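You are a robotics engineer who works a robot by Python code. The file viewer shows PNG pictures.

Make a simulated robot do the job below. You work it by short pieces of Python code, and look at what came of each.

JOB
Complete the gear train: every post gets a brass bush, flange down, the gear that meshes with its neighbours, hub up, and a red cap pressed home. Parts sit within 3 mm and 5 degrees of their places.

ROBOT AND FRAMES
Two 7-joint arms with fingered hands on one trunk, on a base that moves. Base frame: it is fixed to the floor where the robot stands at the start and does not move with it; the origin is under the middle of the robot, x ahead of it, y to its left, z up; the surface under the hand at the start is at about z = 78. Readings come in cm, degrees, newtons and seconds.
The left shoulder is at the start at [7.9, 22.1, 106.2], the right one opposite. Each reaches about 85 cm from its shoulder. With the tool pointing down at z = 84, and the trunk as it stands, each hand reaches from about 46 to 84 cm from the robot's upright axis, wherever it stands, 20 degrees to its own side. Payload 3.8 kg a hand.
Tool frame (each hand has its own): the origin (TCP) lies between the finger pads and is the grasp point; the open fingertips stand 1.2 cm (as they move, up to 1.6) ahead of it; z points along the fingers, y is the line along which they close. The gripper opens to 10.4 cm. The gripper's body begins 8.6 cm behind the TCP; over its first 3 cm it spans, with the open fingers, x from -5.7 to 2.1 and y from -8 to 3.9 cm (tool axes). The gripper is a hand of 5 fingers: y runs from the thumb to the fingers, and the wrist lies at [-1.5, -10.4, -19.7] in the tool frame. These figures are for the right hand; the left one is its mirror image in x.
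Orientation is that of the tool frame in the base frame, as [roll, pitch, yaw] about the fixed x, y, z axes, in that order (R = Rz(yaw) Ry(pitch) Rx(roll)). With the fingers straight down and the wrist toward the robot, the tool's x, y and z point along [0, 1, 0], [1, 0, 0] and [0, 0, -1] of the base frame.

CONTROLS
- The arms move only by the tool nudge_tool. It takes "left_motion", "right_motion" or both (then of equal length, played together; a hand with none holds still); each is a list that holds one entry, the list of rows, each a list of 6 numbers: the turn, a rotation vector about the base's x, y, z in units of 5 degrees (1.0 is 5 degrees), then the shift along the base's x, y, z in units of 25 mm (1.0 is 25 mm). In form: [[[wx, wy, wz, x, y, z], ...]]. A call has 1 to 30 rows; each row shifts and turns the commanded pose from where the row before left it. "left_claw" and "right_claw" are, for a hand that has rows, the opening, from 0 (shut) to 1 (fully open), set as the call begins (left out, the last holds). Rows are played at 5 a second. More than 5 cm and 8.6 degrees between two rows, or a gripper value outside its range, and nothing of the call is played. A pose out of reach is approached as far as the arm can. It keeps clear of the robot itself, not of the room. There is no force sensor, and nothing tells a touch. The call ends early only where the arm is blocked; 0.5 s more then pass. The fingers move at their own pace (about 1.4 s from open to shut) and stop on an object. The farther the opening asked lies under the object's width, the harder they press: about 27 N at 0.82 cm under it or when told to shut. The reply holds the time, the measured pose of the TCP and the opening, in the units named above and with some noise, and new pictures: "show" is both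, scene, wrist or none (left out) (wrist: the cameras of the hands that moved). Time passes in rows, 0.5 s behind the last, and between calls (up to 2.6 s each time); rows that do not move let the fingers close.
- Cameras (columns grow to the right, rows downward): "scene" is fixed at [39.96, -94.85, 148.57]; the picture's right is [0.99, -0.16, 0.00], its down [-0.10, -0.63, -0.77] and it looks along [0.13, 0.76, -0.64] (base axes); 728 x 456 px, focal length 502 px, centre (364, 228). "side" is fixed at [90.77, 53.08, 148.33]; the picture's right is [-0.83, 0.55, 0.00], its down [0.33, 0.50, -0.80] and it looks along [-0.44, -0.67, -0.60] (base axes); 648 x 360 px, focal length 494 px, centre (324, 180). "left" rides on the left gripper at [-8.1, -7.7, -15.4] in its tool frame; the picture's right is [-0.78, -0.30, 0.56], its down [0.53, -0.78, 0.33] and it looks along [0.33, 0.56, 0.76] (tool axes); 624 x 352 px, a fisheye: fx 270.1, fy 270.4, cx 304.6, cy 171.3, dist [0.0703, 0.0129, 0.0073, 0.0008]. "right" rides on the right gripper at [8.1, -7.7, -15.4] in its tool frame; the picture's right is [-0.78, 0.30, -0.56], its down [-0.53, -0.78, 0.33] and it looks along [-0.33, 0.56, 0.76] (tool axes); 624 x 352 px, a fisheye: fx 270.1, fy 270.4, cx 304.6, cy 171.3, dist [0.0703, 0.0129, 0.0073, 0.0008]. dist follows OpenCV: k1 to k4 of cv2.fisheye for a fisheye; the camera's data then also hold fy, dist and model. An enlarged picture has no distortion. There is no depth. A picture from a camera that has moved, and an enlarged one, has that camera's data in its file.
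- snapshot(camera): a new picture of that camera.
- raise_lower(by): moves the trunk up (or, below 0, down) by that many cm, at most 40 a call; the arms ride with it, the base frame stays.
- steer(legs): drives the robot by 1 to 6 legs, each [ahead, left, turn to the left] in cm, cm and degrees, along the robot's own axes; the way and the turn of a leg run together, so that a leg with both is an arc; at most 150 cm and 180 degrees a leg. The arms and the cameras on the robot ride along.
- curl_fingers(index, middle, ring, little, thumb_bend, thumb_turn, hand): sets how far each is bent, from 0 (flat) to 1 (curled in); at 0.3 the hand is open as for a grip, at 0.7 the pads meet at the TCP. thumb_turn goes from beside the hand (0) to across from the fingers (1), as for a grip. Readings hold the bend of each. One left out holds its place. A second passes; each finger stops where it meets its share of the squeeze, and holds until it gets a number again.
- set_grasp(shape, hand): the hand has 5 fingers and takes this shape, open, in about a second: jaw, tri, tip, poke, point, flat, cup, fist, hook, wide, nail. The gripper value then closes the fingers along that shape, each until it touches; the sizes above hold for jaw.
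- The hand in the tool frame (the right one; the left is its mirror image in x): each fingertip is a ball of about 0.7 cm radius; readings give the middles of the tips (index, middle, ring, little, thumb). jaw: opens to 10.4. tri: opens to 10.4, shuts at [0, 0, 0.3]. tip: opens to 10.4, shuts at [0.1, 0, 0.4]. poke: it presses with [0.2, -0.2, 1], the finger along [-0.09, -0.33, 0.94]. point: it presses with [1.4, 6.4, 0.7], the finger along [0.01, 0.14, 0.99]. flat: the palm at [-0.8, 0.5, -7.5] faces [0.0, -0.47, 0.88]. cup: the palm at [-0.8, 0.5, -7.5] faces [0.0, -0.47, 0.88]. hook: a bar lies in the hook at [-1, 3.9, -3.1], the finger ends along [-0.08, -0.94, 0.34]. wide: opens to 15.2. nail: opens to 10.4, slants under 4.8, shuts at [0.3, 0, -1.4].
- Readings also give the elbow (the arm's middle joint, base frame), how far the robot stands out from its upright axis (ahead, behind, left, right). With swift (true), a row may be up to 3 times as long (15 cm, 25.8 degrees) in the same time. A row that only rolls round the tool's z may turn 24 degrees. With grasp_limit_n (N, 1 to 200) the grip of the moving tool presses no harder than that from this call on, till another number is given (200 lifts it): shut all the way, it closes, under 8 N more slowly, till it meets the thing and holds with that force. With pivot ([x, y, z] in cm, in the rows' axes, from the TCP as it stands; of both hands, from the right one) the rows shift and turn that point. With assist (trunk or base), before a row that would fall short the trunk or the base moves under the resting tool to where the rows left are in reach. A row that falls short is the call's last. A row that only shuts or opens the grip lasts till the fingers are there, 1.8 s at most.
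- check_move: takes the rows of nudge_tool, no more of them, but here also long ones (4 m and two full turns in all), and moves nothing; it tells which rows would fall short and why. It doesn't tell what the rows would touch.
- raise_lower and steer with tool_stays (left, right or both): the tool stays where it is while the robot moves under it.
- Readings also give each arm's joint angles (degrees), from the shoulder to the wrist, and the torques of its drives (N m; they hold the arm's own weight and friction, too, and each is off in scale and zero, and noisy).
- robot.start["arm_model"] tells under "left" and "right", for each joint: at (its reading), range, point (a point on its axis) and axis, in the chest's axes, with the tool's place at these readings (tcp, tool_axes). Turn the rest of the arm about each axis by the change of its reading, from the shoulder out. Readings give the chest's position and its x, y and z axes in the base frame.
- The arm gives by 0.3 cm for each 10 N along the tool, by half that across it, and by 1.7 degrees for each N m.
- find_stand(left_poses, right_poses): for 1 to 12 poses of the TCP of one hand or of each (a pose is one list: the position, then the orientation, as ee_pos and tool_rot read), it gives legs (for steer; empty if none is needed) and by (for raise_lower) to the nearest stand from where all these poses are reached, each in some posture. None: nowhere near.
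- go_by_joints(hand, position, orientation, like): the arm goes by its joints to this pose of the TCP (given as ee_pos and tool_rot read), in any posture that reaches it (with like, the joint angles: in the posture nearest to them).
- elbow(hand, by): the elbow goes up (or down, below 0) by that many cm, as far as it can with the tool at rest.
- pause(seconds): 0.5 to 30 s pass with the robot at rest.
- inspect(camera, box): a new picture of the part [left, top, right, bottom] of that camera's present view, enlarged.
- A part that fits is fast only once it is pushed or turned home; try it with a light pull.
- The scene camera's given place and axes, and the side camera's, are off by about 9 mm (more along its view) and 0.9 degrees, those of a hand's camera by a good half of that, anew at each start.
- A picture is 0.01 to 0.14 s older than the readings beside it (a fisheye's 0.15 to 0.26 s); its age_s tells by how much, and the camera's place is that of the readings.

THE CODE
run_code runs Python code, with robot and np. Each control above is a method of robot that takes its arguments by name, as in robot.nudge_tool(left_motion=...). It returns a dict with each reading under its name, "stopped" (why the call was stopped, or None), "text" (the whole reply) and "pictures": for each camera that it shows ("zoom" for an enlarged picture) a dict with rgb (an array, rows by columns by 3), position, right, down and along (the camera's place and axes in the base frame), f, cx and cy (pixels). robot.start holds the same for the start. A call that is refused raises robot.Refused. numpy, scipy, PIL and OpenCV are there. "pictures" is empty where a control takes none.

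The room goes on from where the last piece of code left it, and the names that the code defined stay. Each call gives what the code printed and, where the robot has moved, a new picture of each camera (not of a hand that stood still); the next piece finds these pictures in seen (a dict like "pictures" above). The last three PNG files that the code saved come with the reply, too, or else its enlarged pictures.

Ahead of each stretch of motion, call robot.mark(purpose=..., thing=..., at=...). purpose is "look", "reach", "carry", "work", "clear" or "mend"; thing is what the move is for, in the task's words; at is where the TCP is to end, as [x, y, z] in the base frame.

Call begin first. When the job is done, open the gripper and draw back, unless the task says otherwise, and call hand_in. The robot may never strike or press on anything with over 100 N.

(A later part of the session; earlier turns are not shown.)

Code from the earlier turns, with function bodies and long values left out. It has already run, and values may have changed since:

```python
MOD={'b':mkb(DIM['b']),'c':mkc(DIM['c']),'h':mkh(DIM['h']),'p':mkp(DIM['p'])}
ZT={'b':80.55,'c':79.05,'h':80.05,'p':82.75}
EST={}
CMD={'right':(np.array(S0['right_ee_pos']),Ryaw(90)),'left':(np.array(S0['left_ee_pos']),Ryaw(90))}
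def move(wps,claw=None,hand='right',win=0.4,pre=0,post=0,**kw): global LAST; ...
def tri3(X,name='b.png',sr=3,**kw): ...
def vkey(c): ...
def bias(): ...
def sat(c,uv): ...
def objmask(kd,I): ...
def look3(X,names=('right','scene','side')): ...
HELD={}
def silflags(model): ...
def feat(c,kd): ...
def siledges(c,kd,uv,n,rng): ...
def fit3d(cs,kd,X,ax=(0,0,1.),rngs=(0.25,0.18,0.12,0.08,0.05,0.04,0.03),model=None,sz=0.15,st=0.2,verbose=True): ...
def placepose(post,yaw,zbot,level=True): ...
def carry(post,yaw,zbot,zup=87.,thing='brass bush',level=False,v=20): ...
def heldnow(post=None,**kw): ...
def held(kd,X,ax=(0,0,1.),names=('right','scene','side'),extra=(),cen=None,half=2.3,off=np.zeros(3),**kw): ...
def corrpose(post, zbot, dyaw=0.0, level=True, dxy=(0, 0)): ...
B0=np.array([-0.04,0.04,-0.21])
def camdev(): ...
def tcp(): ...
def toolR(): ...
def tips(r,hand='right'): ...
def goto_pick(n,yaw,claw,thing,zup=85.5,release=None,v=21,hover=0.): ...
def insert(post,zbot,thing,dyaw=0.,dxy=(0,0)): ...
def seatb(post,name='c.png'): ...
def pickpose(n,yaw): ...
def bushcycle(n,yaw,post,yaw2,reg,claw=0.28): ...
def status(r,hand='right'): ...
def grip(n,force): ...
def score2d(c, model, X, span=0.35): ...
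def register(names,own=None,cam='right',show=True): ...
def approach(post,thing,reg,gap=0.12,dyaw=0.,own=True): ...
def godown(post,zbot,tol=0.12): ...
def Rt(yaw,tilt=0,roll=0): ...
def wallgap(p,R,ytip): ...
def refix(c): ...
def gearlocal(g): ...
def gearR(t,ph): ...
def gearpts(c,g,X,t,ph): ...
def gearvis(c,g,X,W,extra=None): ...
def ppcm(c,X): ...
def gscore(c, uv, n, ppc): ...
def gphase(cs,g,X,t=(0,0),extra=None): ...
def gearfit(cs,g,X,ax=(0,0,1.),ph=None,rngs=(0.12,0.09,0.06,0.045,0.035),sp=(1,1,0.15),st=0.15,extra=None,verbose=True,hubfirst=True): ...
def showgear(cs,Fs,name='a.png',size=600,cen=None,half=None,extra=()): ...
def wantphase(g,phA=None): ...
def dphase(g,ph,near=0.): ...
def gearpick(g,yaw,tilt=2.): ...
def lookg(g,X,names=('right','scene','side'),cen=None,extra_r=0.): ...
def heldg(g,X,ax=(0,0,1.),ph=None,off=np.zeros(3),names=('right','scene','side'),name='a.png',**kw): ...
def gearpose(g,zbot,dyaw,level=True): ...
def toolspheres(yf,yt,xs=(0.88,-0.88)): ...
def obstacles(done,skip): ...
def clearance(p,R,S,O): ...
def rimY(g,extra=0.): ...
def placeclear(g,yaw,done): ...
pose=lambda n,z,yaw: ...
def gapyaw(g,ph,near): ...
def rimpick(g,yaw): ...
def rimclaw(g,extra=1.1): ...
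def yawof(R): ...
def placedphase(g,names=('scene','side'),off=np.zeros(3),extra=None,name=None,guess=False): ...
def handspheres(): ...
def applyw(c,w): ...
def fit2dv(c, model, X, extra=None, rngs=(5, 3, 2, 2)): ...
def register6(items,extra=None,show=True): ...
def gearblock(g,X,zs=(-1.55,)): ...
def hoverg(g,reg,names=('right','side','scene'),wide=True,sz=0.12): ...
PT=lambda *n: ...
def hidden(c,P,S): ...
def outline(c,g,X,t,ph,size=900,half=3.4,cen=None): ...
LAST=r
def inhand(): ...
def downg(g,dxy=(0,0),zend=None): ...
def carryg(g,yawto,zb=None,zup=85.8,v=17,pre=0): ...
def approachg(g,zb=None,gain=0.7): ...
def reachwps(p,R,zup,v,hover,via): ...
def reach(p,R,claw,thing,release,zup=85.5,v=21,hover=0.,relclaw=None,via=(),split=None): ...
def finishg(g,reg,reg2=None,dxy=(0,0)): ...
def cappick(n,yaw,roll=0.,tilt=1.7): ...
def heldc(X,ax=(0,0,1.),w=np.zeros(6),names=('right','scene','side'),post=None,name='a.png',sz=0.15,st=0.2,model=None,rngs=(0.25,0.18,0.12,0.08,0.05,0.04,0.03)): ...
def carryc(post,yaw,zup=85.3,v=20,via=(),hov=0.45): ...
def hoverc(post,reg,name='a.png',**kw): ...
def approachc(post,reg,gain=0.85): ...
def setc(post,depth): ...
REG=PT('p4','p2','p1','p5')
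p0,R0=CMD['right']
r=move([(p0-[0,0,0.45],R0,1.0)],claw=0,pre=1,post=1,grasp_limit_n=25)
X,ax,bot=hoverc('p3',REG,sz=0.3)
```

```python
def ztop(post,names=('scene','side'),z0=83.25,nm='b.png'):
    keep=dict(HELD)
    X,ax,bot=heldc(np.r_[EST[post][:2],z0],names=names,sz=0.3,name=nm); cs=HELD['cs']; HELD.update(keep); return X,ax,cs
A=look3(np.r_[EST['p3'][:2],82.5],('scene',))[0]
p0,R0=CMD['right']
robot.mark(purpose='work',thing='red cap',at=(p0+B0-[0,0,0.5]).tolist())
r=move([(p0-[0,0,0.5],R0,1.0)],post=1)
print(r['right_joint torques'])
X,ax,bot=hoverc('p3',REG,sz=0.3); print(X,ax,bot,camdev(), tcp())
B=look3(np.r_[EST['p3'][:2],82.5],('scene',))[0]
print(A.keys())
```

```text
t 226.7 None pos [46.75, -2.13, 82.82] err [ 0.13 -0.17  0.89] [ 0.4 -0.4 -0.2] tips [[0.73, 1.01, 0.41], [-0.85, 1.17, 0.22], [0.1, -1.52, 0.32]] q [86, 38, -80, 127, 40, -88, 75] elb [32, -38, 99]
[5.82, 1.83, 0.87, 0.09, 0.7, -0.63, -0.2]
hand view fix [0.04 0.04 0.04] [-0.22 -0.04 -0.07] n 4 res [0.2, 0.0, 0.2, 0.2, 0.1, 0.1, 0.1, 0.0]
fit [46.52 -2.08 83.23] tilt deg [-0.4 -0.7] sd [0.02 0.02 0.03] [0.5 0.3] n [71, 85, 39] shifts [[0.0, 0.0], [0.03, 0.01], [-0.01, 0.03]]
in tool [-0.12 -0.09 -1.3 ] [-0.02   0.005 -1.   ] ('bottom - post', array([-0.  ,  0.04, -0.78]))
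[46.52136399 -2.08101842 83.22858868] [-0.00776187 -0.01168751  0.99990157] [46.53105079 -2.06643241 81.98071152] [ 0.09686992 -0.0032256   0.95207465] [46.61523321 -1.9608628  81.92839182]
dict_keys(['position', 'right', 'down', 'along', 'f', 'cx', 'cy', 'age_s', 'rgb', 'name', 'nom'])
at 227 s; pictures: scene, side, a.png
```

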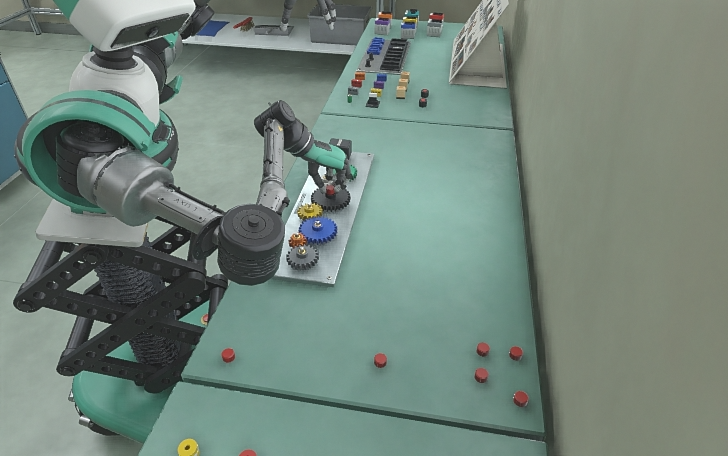

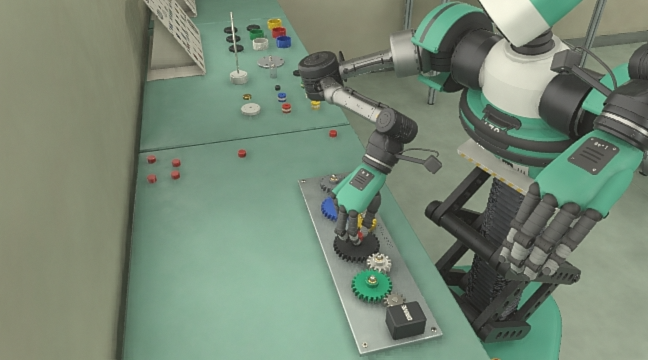

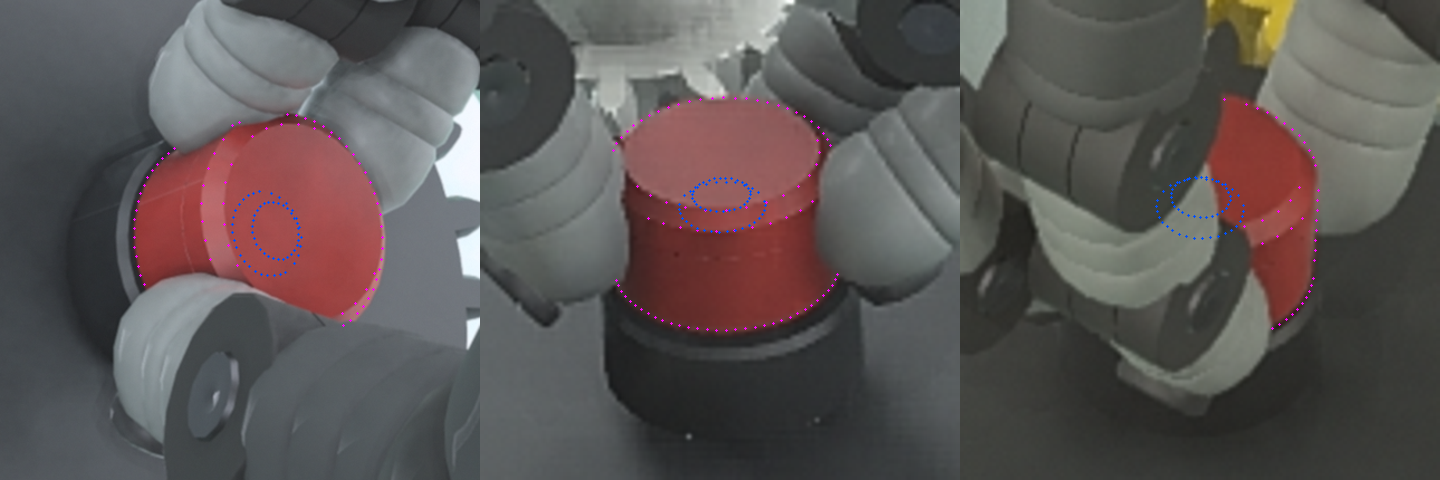

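```python
p0,R0=CMD['right']
robot.mark(purpose='work',thing='red cap',at=(p0+B0+[0,0,0.8]).tolist())
r=move([(p0+[0,0,0.8],R0,2.0)],post=1)
print(r['right_joint torques'])
X,ax,bot=hoverc('p3',REG,sz=0.3); print(X,ax,bot,camdev(), tcp())
```

```text
t 227.8 None pos [46.72, -2.08, 82.9] err [ 0.1  -0.12  0.17] [ 0.3  0.  -0.1] tips [[0.73, 1.01, 0.41], [-0.86, 1.26, 0.21], [0.03, -1.52, 0.21]] q [86, 38, -80, 127, 41, -89, 75] elb [32, -38, 99]
[10.67, 1.58, 4.69, 1.25, -0.55, -0.43, -0.17]
hand view fix [0.04 0.05 0.06] [-0.19 -0.03 -0.14] n 4 res [0.3, 0.1, 0.2, 0.2, 0.1, 0.1, 0.1, 0.0]
fit [47.05 -2.21 83.42] tilt deg [40.5 -6.1] sd [0.03 0.02 0.03] [1.7 1. ] n [17, 14, 21] shifts [[0.0, 0.01], [0.01, -0.02], [-0.0, 0.04]]
in tool [-0.33  0.4  -0.68] [-0.194  0.564 -0.803] ('bottom - post', array([-0.2 ,  0.  , -0.36]))
[47.05345519 -2.21052564 83.41782621] [ 0.57534459 -0.08669157  0.81330386] [46.33542514 -2.10233456 82.40282299] [0.07686992 0.0267744  0.38207465] [46.61523321 -1.9608628  82.72839182]
at 228 s; pictures: scene, side, a.png
```

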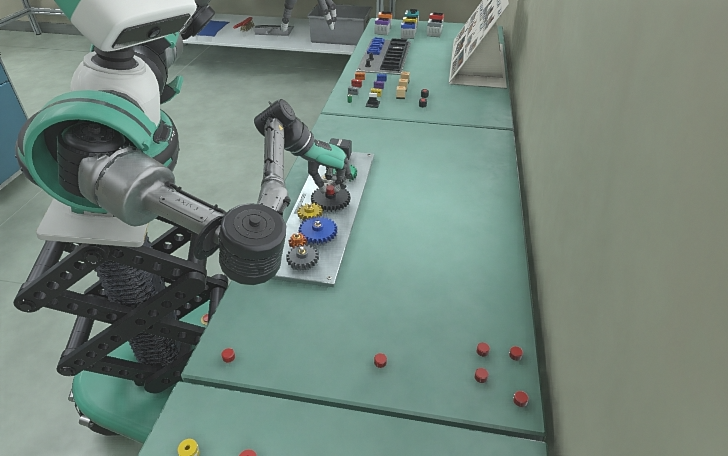

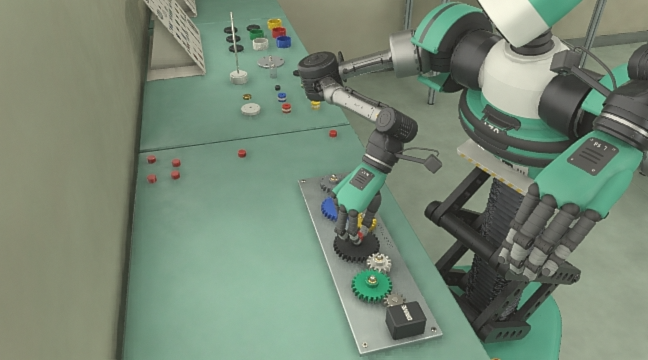

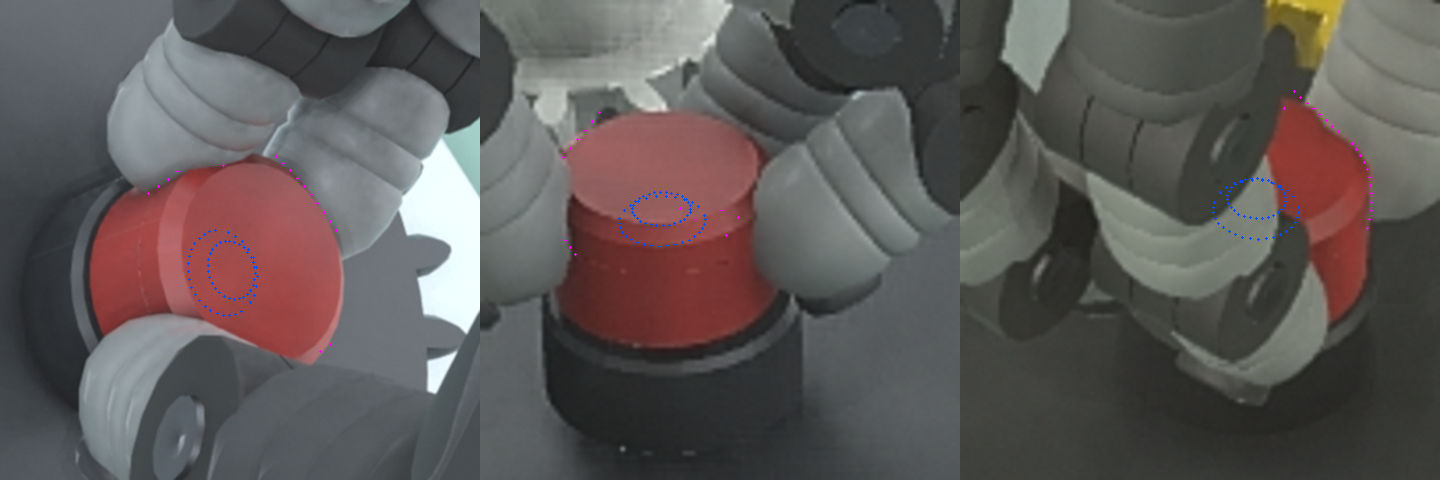

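```python
def capon(post,reg,z0=83.27,name='a.png',names=('right','scene','side')):
    w=register6(reg,show=False) if 'right' in names else np.zeros(6)
    X,ax,bot=heldc(np.r_[EST[post][:2],z0],(0,0,1.),w,names=names,post=post,name=name,sz=0.3,st=0.03); return X,ax,bot
for k in range(2):
    X,ax,bot=capon('p3',REG); print(camdev())
```

```text
hand view fix [0.04 0.05 0.06] [-0.19 -0.03 -0.14] n 4 res [0.3, 0.1, 0.2, 0.2, 0.1, 0.1, 0.1, 0.0]
fit [46.51 -2.09 83.24] tilt deg [-0.  -1.1] sd [0.02 0.02 0.03] [0.5 0.3] n [66, 72, 36] shifts [[-0.0, 0.0], [0.03, 0.02], [-0.01, 0.03]]
in tool [-0.12 -0.11 -0.52] [-0.03   0.011 -0.999] ('bottom - post', array([-0.02,  0.04, -0.77]))
[0.07686992 0.0267744  0.38207465]
hand view fix [0.04 0.05 0.06] [-0.19 -0.03 -0.14] n 4 res [0.3, 0.1, 0.2, 0.2, 0.1, 0.1, 0.1, 0.0]
fit [46.51 -2.09 83.24] tilt deg [ 0.  -1.2] sd [0.02 0.02 0.03] [0.5 0.3] n [66, 73, 36] shifts [[0.0, 0.0], [0.03, 0.02], [-0.01, 0.03]]
in tool [-0.12 -0.11 -0.52] [-0.031  0.011 -0.999] ('bottom - post', array([-0.02,  0.04, -0.77]))
[0.07686992 0.0267744  0.38207465]
at 228 s; pictures: a.png
```

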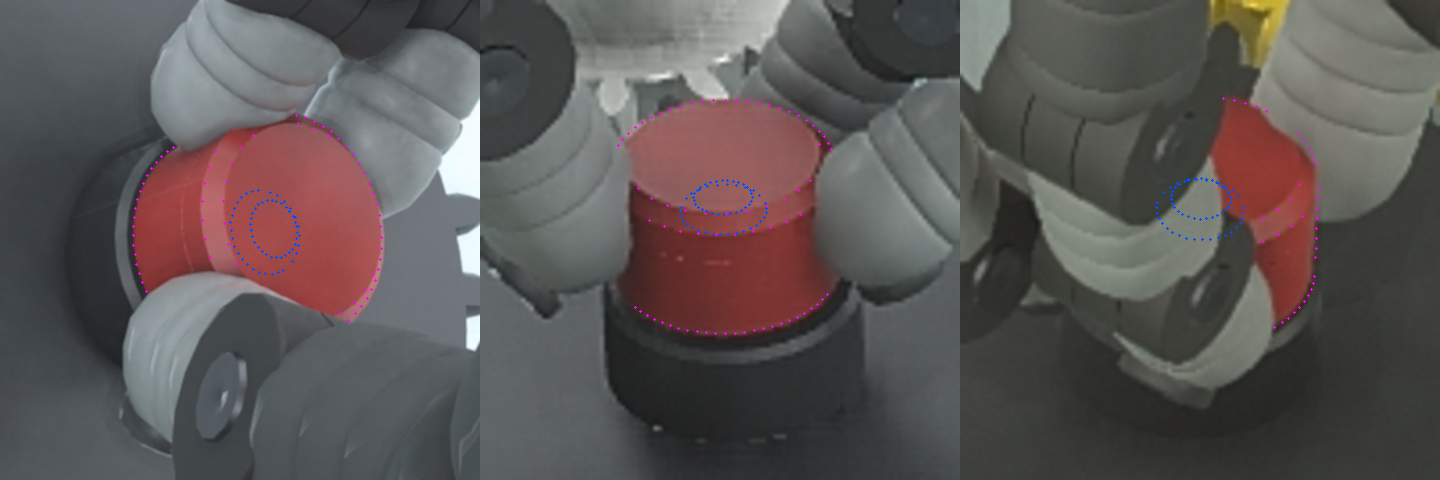

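```python
p0,R0=CMD['right']
robot.mark(purpose='work',thing='red cap',at=(p0+B0+[0,0,0.7]).tolist())
r=move([(p0+[0,0,0.7],R0,1.2)],claw=0,pre=1,post=1,grasp_limit_n=4)
print(r['right_joint torques'])
X,ax,bot=capon('p3',REG); print(camdev())
```

```text
t 229.7 None pos [46.73, -2.21, 83.31] err [ 0.11 -0.25 -0.12] [ 0.   0.3 -0.2] tips [[0.92, 1.0, 0.51], [-0.94, 1.29, 0.36], [0.04, -1.65, 0.38]] q [86, 38, -79, 127, 42, -89, 75] elb [32, -38, 99]
[15.21, 1.52, 8.35, 2.11, -1.5, -0.04, -0.06]
hand view fix [ 0.03  0.04 -0.01] [-0.24  0.   -0.  ] n 4 res [0.3, 0.1, 0.1, 0.1, 0.0, 0.1, 0.2, 0.1]
fit [46.51 -2.09 83.25] tilt deg [-0.3 -1.3] sd [0.02 0.02 0.03] [0.4 0.3] n [78, 83, 38] shifts [[0.0, 0.0], [0.04, 0.02], [-0.01, 0.03]]
in tool [-0.11 -0.13  0.18] [-0.031  0.006 -0.999] ('bottom - post', array([-0.01,  0.04, -0.76]))
[ 0.24686992 -0.0532256  -0.11792535]
at 230 s; pictures: scene, right, side, a.png
```

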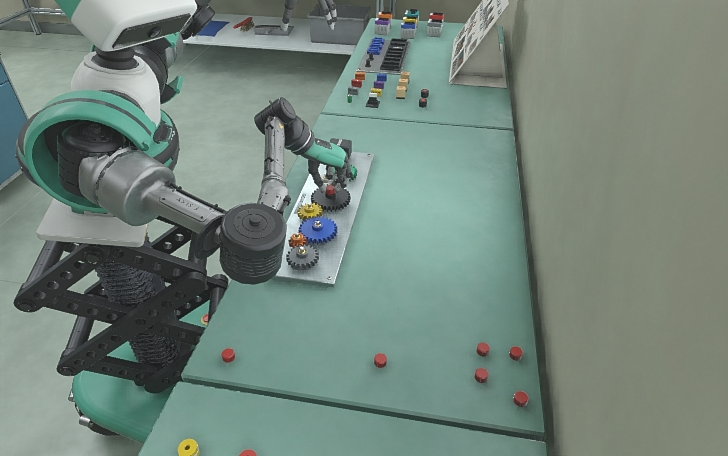

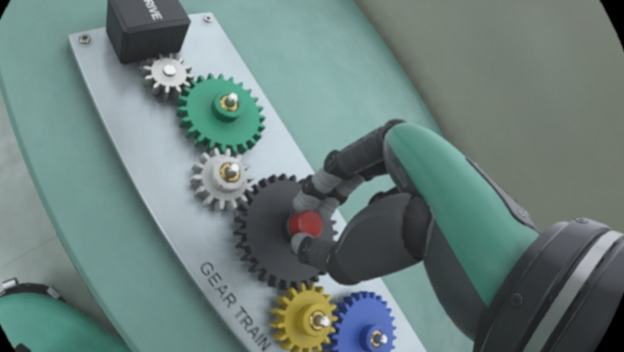

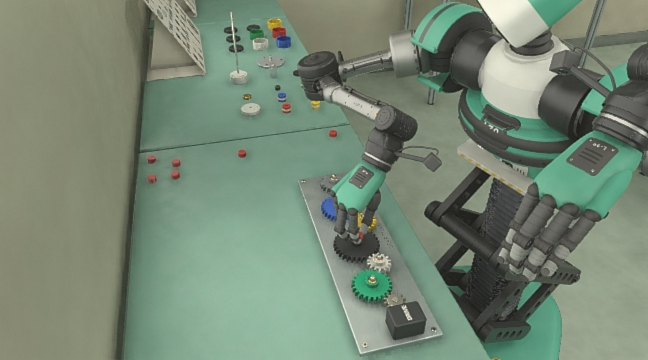

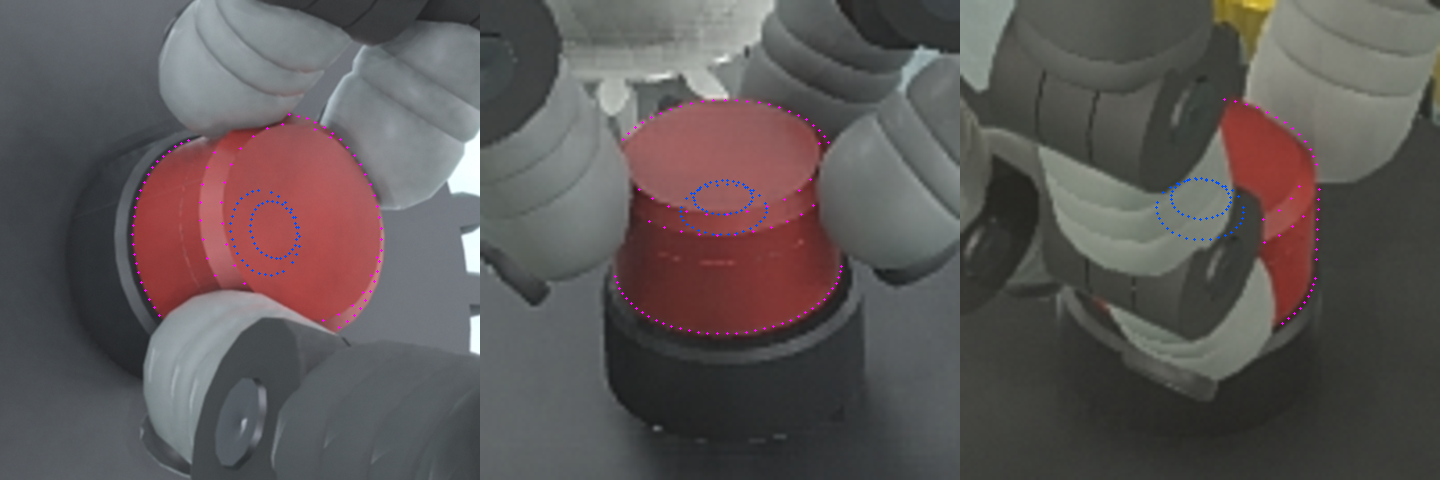

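```python
EST['k3']=np.r_[EST['p3'][:2],83.245]
p,R=cappick('c4',110); print(wallgap(p,R,2.3))
reach(p,R,0.33,'red cap','red cap',relclaw=0.33)
print(camdev())
X,ax,cs=ztop('p3')
tri3(EST['c4'],items=[(MOD['c'],EST['c4'])])
```

```text
[ 5.26  6.54  6.54  7.96  5.63  4.87  5.81 19.26]
t 231.4 None pos [46.79, -2.14, 83.53] err [ 0.17 -0.18  0.1 ] [ 0.   0.3 -0.2] tips [[0.91, 2.48, 0.37], [-0.9, 2.38, 0.43], [-0.11, -2.55, 0.33]] q [86, 38, -79, 127, 42, -89, 74] elb [32, -38, 99]
t 235.3 None pos [67.76, -47.21, 79.26] err [0.02 0.06 0.15] [ 0.1  0.  -0.6] tips [[0.91, 2.48, 0.37], [-0.9, 2.38, 0.43], [-0.11, -2.55, 0.33]] q [82, 55, -62, 48, 96, -55, -36] elb [26, -45, 100]
[0.10503274 0.14858888 0.14784411]
fit [46.58 -2.26 83.27] tilt deg [ 3.  -7.1] sd [0.03 0.04 0.04] [0.7 0.6] n [99, 59] shifts [[0.02, 0.01], [0.02, -0.0]]
in tool [49.53 -4.36 -4.29] [-0.134  0.036 -0.99 ]
at 235 s; pictures: scene, right, side, b.png
```

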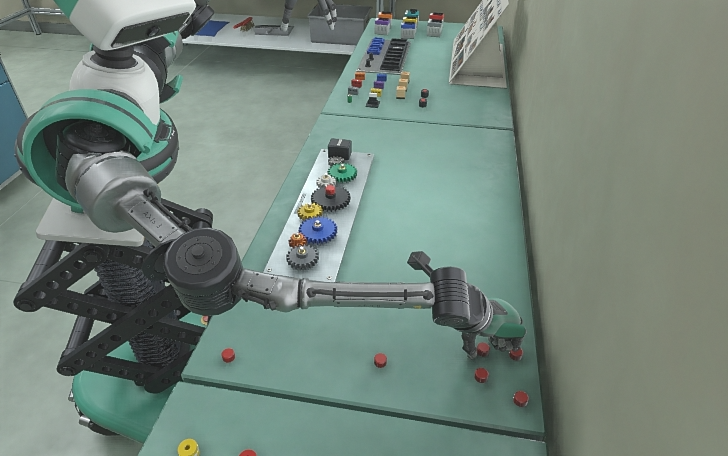

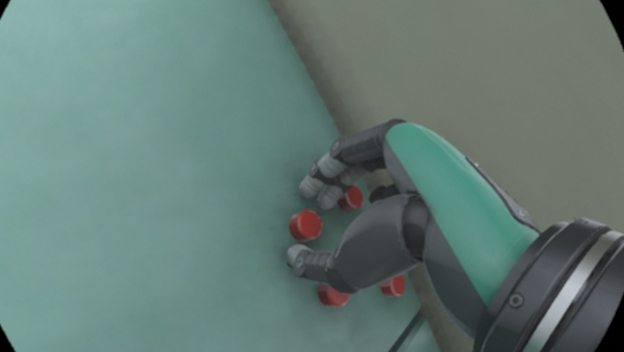

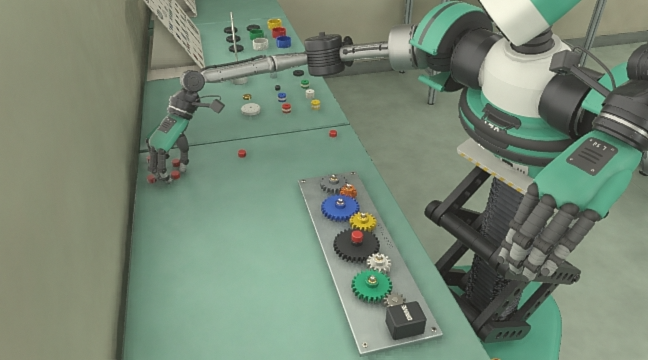

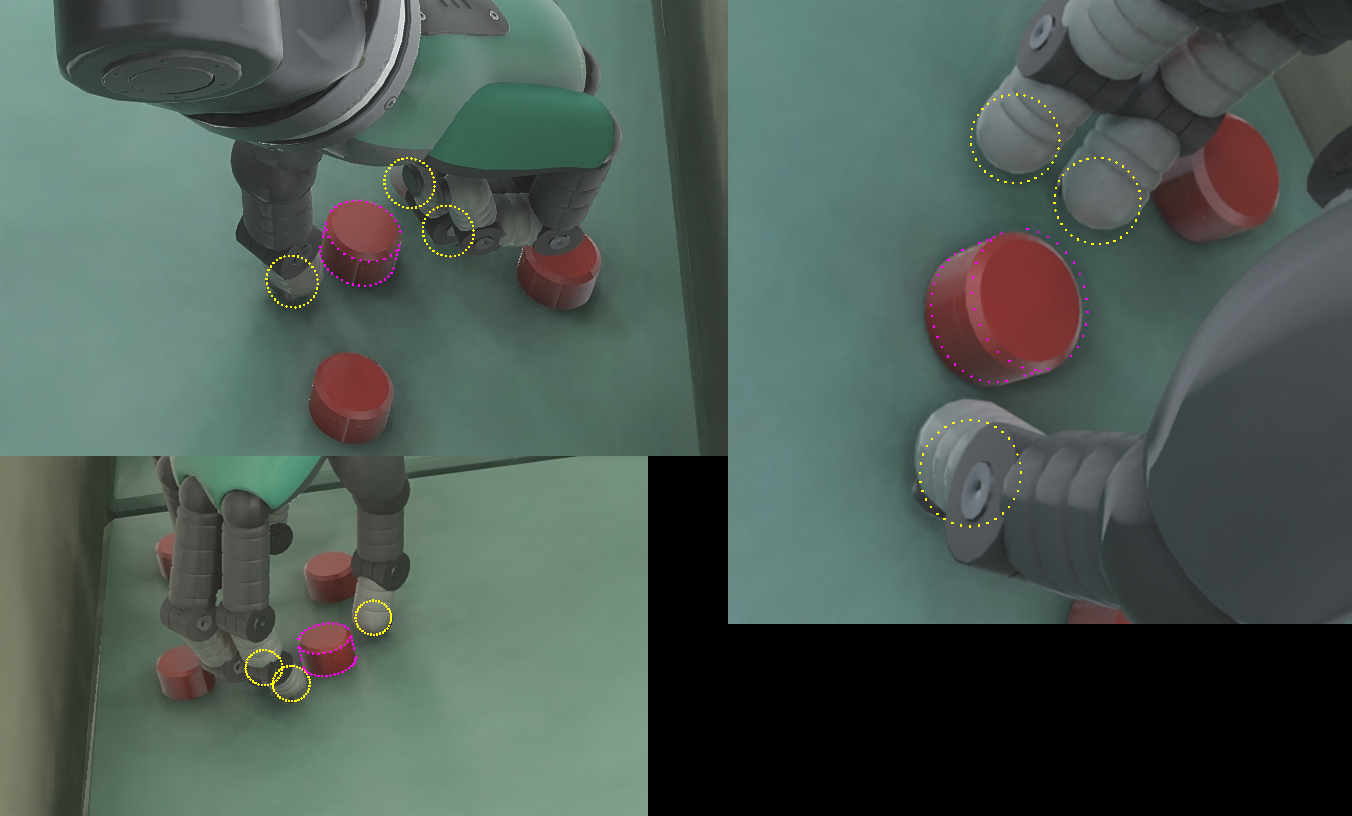

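```python
keep=dict(HELD)
X,ax,bot=heldc(np.r_[EST['p3'][:2],83.25],names=('scene','side'),sz=0.3,name='a.png',post='p3')
X,ax,bot=heldc(np.r_[EST['p3'][:2],83.25],names=('scene','side'),sz=0.3,st=0.01,name='b.png',post='p3',rngs=(0.08,0.05,0.04,0.03))
```

```text
fit [46.58 -2.26 83.27] tilt deg [ 3.1 -7.2] sd [0.03 0.04 0.04] [0.7 0.6] n [99, 59] shifts [[0.02, 0.01], [0.02, -0.0]]
in tool [49.53 -4.36 -4.29] [-0.135  0.037 -0.99 ] ('bottom - post', array([-0.02, -0.  , -0.73]))
fit [46.53 -2.1  83.23] tilt deg [ 0.4 -0.2] sd [0.03 0.04 0.04] [0.4 0.4] n [108, 76] shifts [[0.02, 0.01], [0.02, -0.0]]
in tool [49.7  -4.35 -4.25] [-0.006  0.036 -0.999] ('bottom - post', array([-0.01,  0.01, -0.78]))
at 235 s; pictures: a.png, b.png
```

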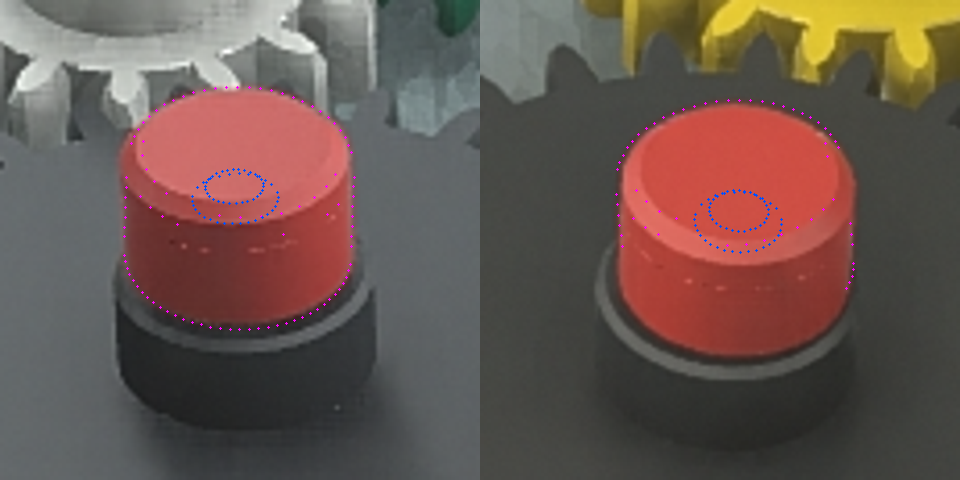

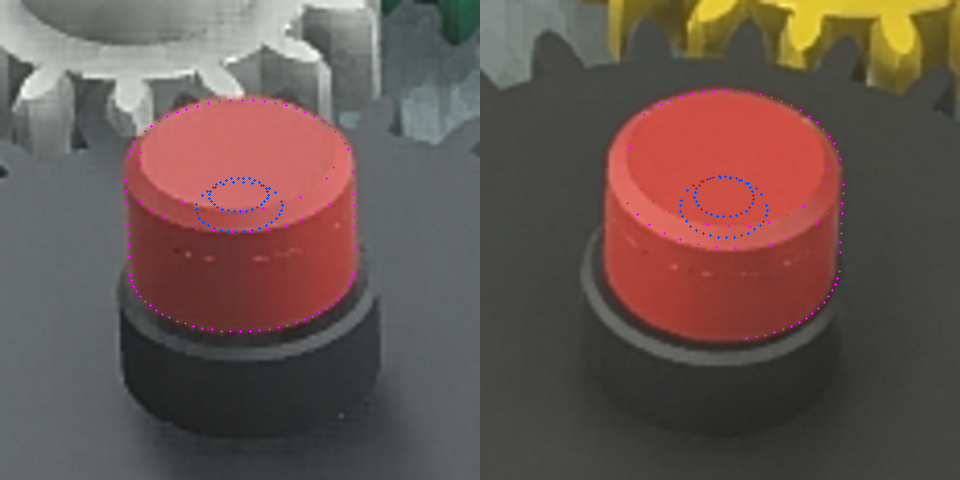

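```python
robot.mark(purpose='reach',thing='red cap',at=tcp().tolist())
move([],claw=0,pre=3,grasp_limit_n=10)
X,ax,bot=heldc(EST['c4'],sz=0.05,st=0.05)
print(X-EST['c4'])
```

```text
t 237.0 None pos [67.56, -47.29, 79.28] err [-0.18 -0.02  0.17] [-0.   0.1 -0.6] tips [[0.9, 1.21, 0.42], [-0.93, 1.27, 0.33], [-0.03, -1.49, 0.31]] q [82, 55, -62, 49, 96, -55, -36] elb [26, -45, 100]
fit [ 67.82 -47.19  79.32] tilt deg [ 0.4 -0.5] sd [0.02 0.02 0.02] [0.4 0.3] n [64, 66, 56] shifts [[-0.02, 0.01], [0.04, -0.01], [-0.04, -0.0]]
in tool [ 0.04  0.11 -0.21] [-0.011  0.034 -0.999] 
[ 0.08673201  0.04638519 -0.0033905 ]
at 237 s; pictures: scene, right, side, a.png
```

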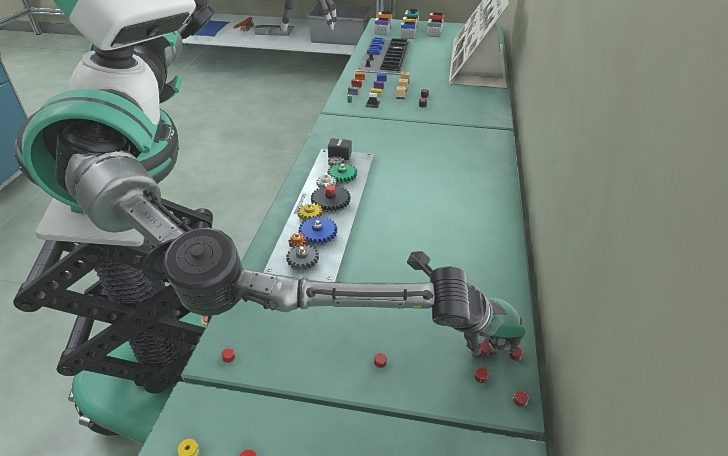

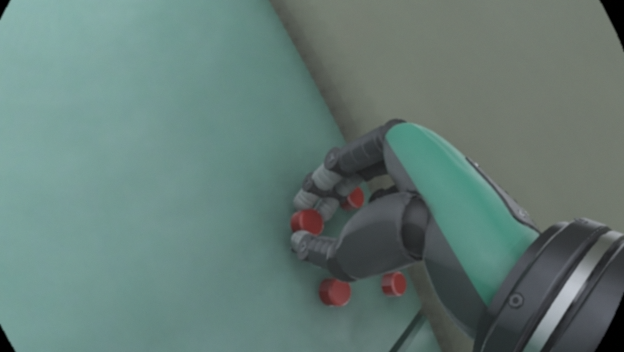

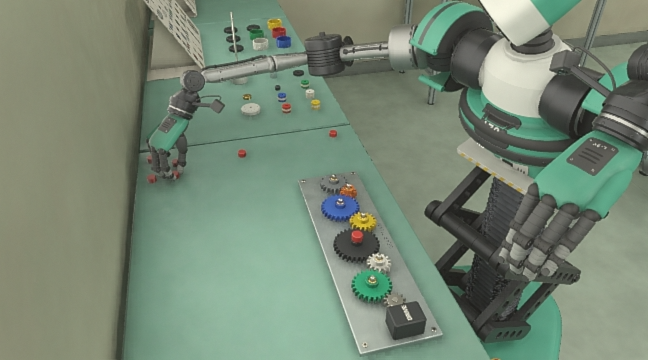

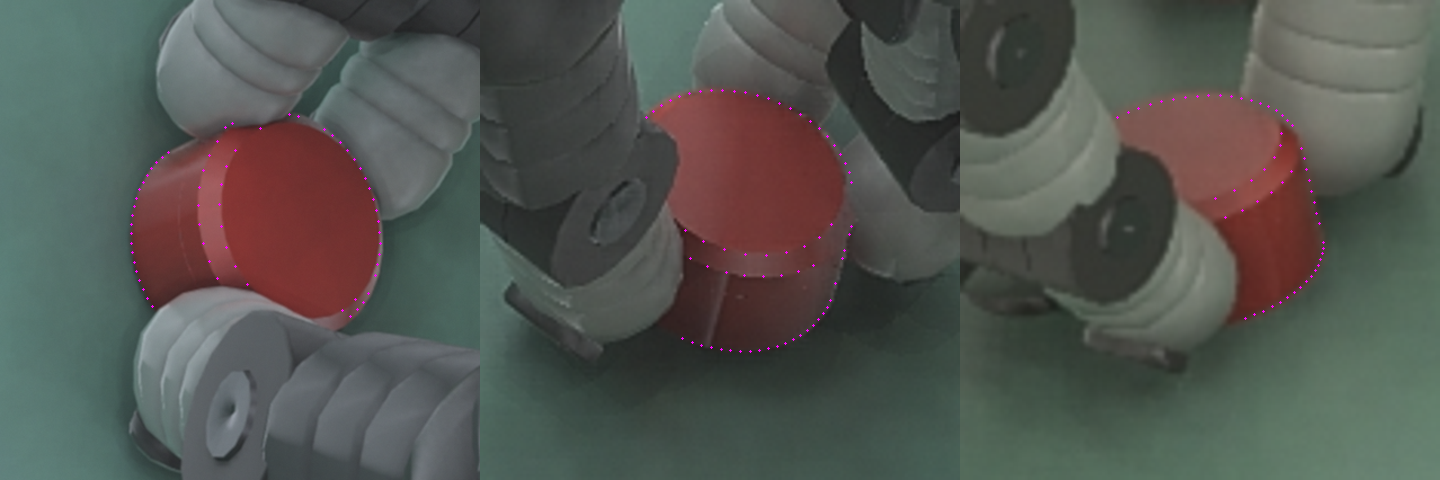

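```python
carryc('p5',130)
REG=PT('p4','p2','p1','p6')+[('k3',MOD['c'])]
register6(REG)
X,ax,bot=hoverc('p5',REG)
```

```text
t 240.6 None pos [42.49, -13.35, 84.41] err [-0.13  0.    0.17] [-0.2  0.3 -0.3] tips [[0.93, 1.09, 0.41], [-0.93, 1.27, 0.33], [-0.03, -1.49, 0.31]] q [80, 75, -70, 140, 65, -58, 29] elb [18, -50, 103]
   p4 [ 0.09 -0.09] res 0.003 0.97
   p2 [ 0.14 -0.03] res 0.004 0.92
   p1 [0.17 0.  ] res 0.004 0.87
   p6 [ 0.07 -0.13] res 0.003 1.0
Traceback (most recent call last):
  File "code95", line 3, in <module>
    register6(REG)
    ~~~~~~~~~^^^^^
  File "code55", line 24, in register6
    if it in TEETH:
       ^^^^^^^^^^^
TypeError: unhashable type: 'list'
at 241 s; pictures: scene, right, side, 1052_zoom.png, 1053_zoom.png, 1054_zoom.png
```

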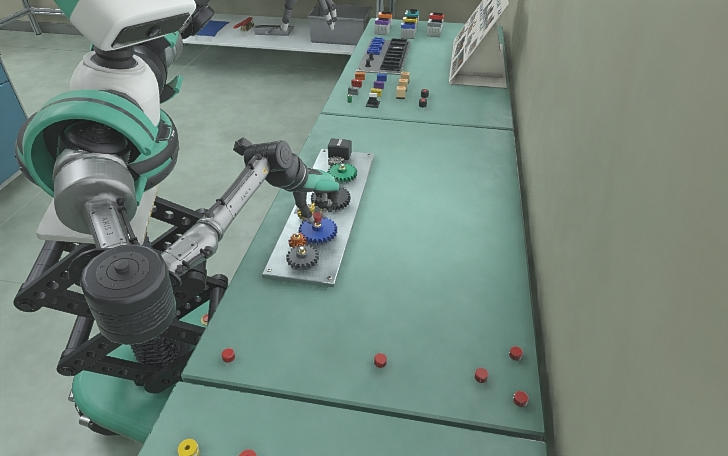

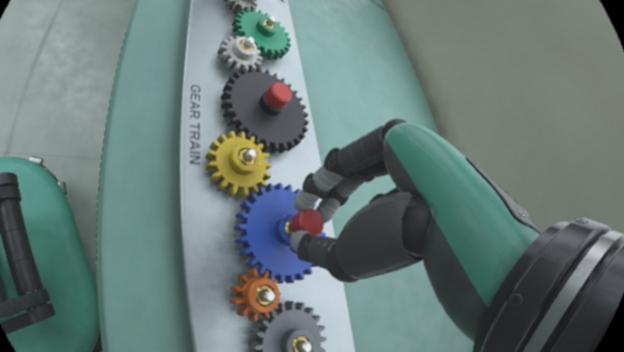

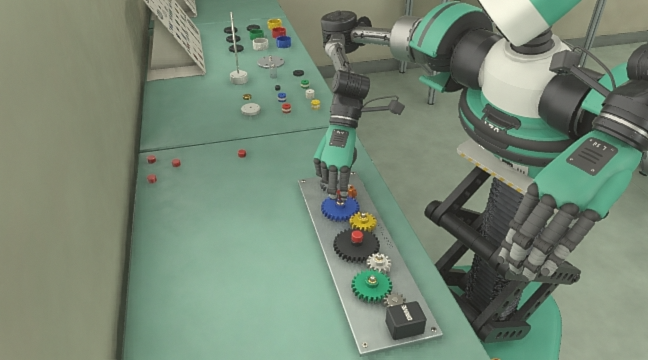

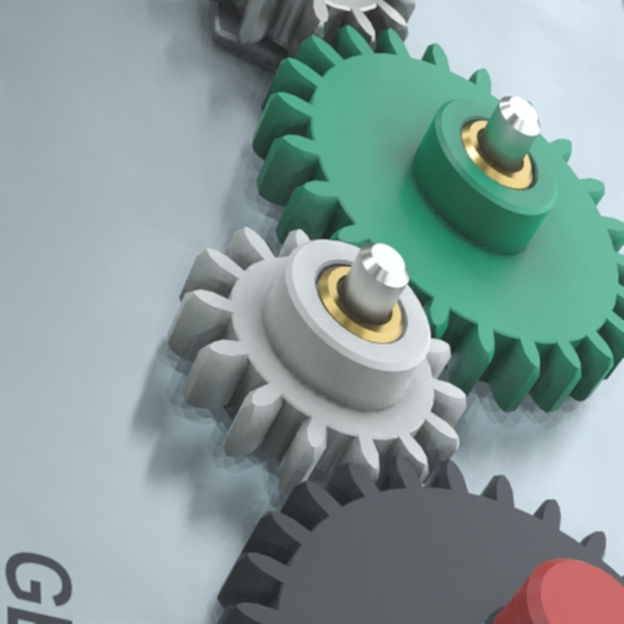

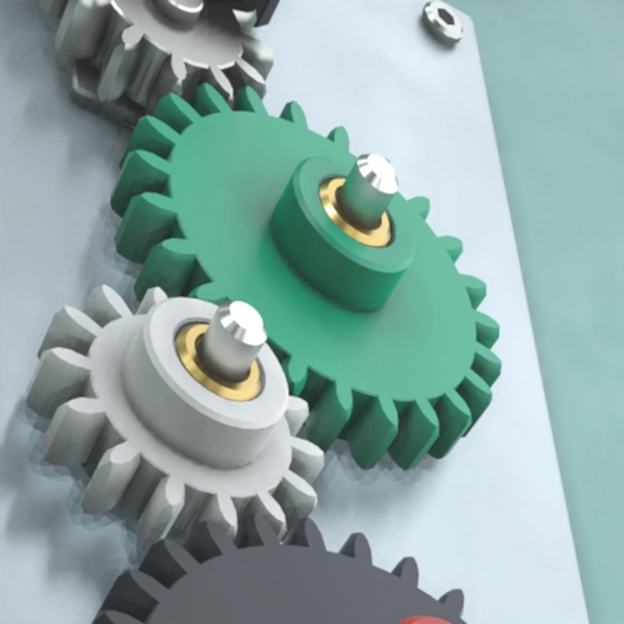

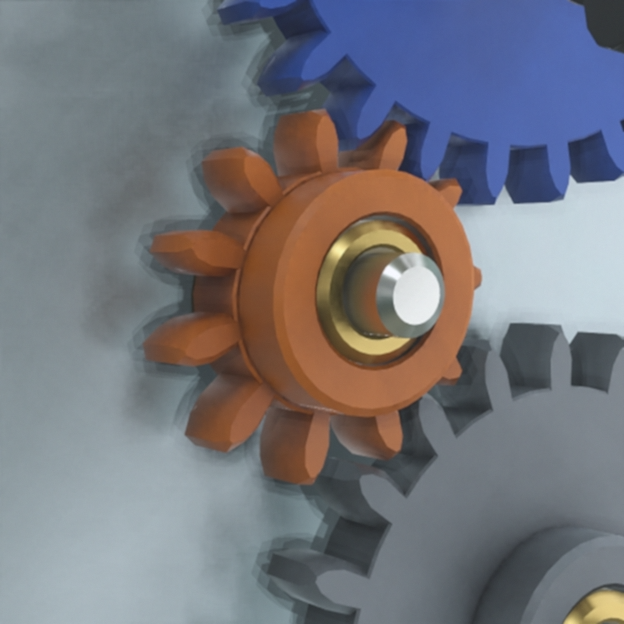

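```python
MK=(('c',1.02,-0.11,100,260,28),('l',1.041,-0.25,-1.1,8),('c',1.041,-1.248,-85,85,30),('c',0.9,0,-180,170,30))
KP=lambda *n:[(a,MK) for a in n]
REG=PT('p4','p2','p1','p6')+KP('k3')
register6(REG)
X,ax,bot=hoverc('p5',REG)
```

```text
p4 [ 0.09 -0.09] res 0.003 0.97
   p2 [ 0.14 -0.03] res 0.005 0.92
   p1 [0.17 0.  ] res 0.004 0.87
   p6 [ 0.07 -0.13] res 0.004 1.0
   k3 [ 0.12 -0.09] res 0.009 0.98
hand view fix [0.02 0.04 0.05] [-0.03  0.12 -0.07] n 5 res [0.1, 0.1, 0.3, 0.1, 0.0, 0.3, 0.0, 0.0, 0.0, 0.7]
hand view fix [0.02 0.04 0.05] [-0.03  0.12 -0.07] n 5 res [0.1, 0.1, 0.3, 0.1, 0.0, 0.3, 0.0, 0.0, 0.0, 0.7]
fit [ 42.55 -13.3   84.52] tilt deg [-1.9  0.9] sd [0.02 0.02 0.02] [0.4 0.4] n [73, 72, 21] shifts [[-0.0, -0.02], [0.01, 0.08], [-0.03, -0.01]]
in tool [ 0.08 -0.01 -0.28] [ 0.022  0.018 -1.   ] ('bottom - post', array([-0.08, -0.07,  0.51]))
at 241 s; pictures: a.png
```

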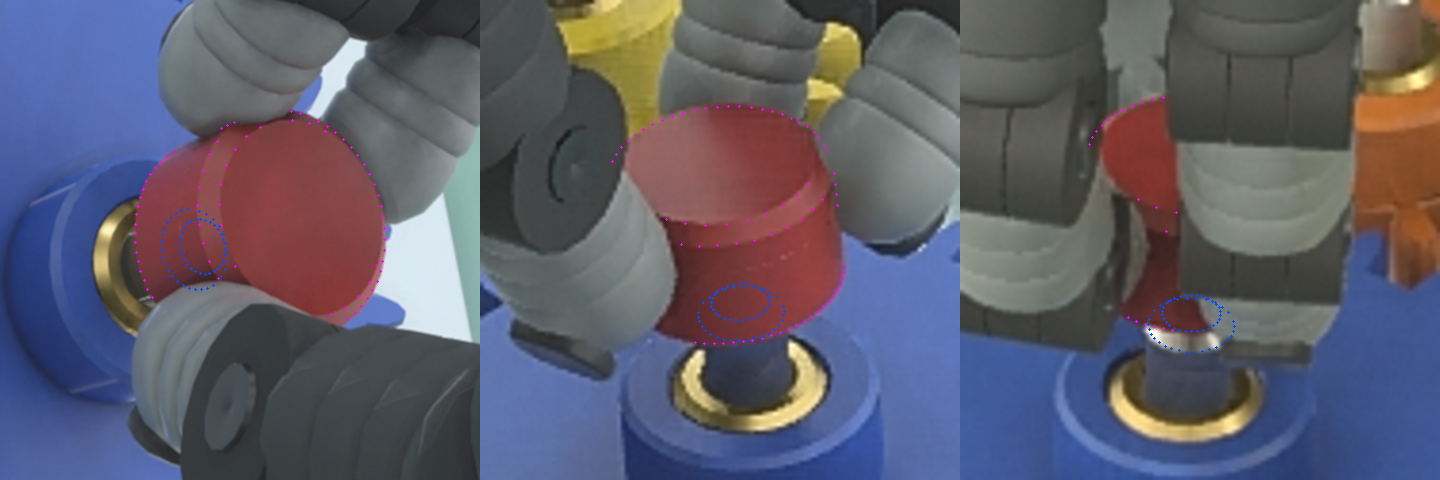

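```python
X,ax,bot=approachc('p5',REG); print(camdev())
```

```text
t 241.7 None pos [42.75, -13.56, 84.12] err [ 0.03 -0.25  0.25] [ 0.   0.3 -0.3] tips [[0.92, 1.23, 0.43], [-0.93, 1.27, 0.33], [-0.03, -1.49, 0.31]] q [79, 74, -70, 138, 68, -57, 27] elb [18, -50, 103]
hand view fix [-0.03  0.02 -0.02] [-0.09  0.06 -0.05] n 5 res [0.1, 0.5, 0.1, 0.1, 0.1, 0.0, 0.2, 0.1, 0.0, 0.6]
fit [ 42.68 -13.37  84.15] tilt deg [ 1.  -0.1] sd [0.02 0.02 0.03] [0.4 0.4] n [76, 73, 21] shifts [[-0.01, -0.01], [0.03, 0.03], [-0.03, 0.02]]
in tool [-0.02 -0.06 -0.28] [ 0.009  0.031 -0.999] ('bottom - post', array([-0.01, -0.12,  0.14]))
[ 0.07374545 -0.06217721  0.26735576]
at 242 s; pictures: scene, right, side, b.png
```

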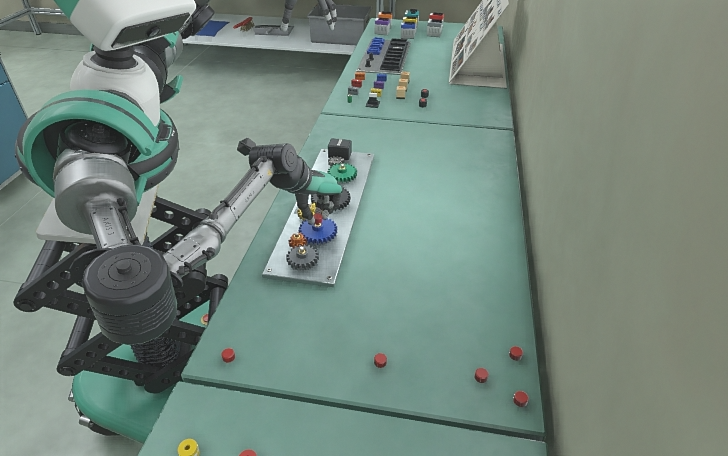

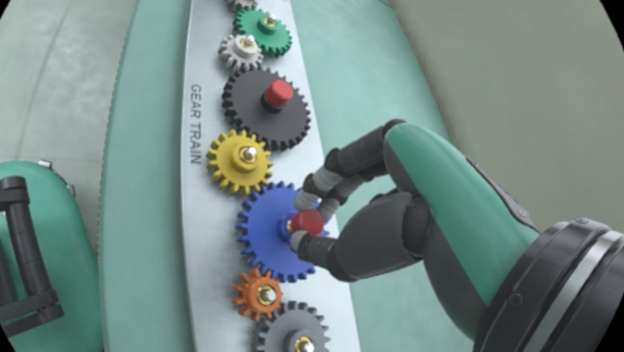

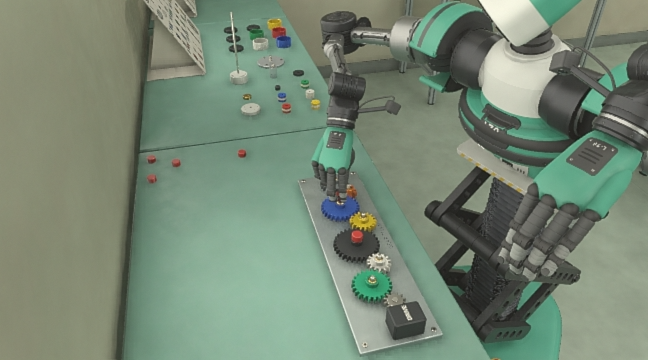

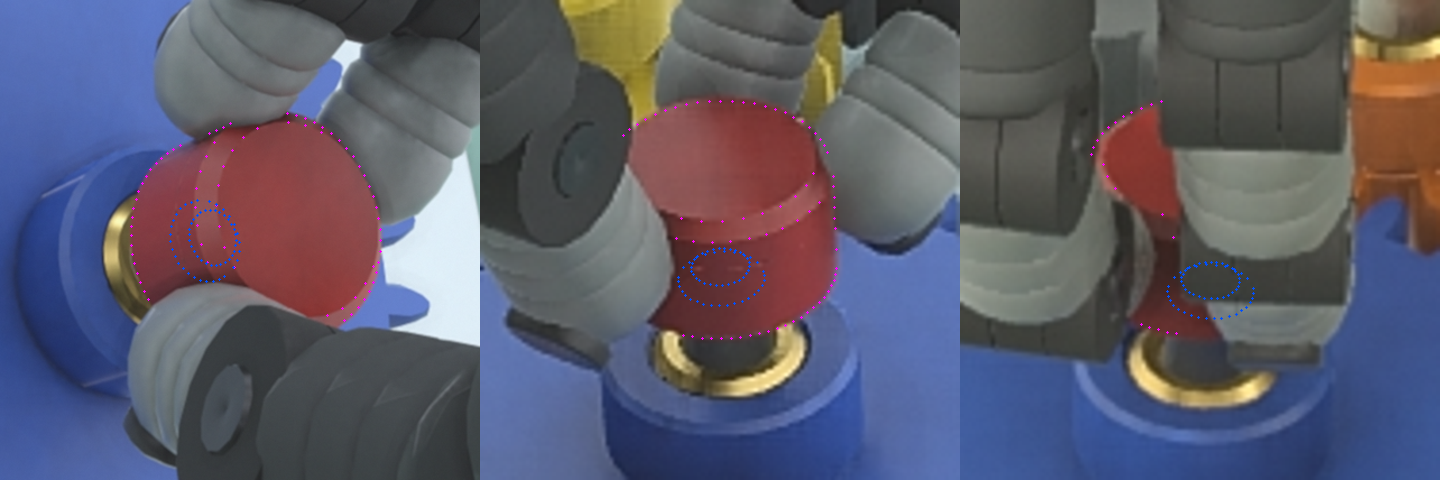

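```python
setc('p5',0.6); X,ax,bot=hoverc('p5',REG); print(camdev())
```

```text
t 243.0 None pos [42.68, -13.3, 83.38] err [-0.05 -0.11  0.24] [ 0.   0.3 -0.3] tips [[0.92, 1.23, 0.43], [-0.93, 1.27, 0.33], [-0.03, -1.49, 0.31]] q [78, 74, -71, 138, 66, -56, 28] elb [18, -49, 103]
hand view fix [-0.03  0.07  0.07] [-0.12  0.08 -0.05] n 5 res [0.3, 0.5, 0.2, 0.1, 0.1, 0.1, 0.1, 0.1, 0.0, 0.6]
fit [ 42.73 -13.24  83.4 ] tilt deg [ 1.1 -0.7] sd [0.02 0.02 0.03] [0.4 0.4] n [76, 73, 22] shifts [[0.0, -0.01], [0.01, 0.04], [-0.01, 0.04]]
in tool [-0.03 -0.03 -0.27] [ 0.001  0.025 -1.   ] ('bottom - post', array([ 0.03,  0.02, -0.61]))
[ 0.10381382 -0.05387697  0.26409828]
at 243 s; pictures: scene, right, side, a.png
```

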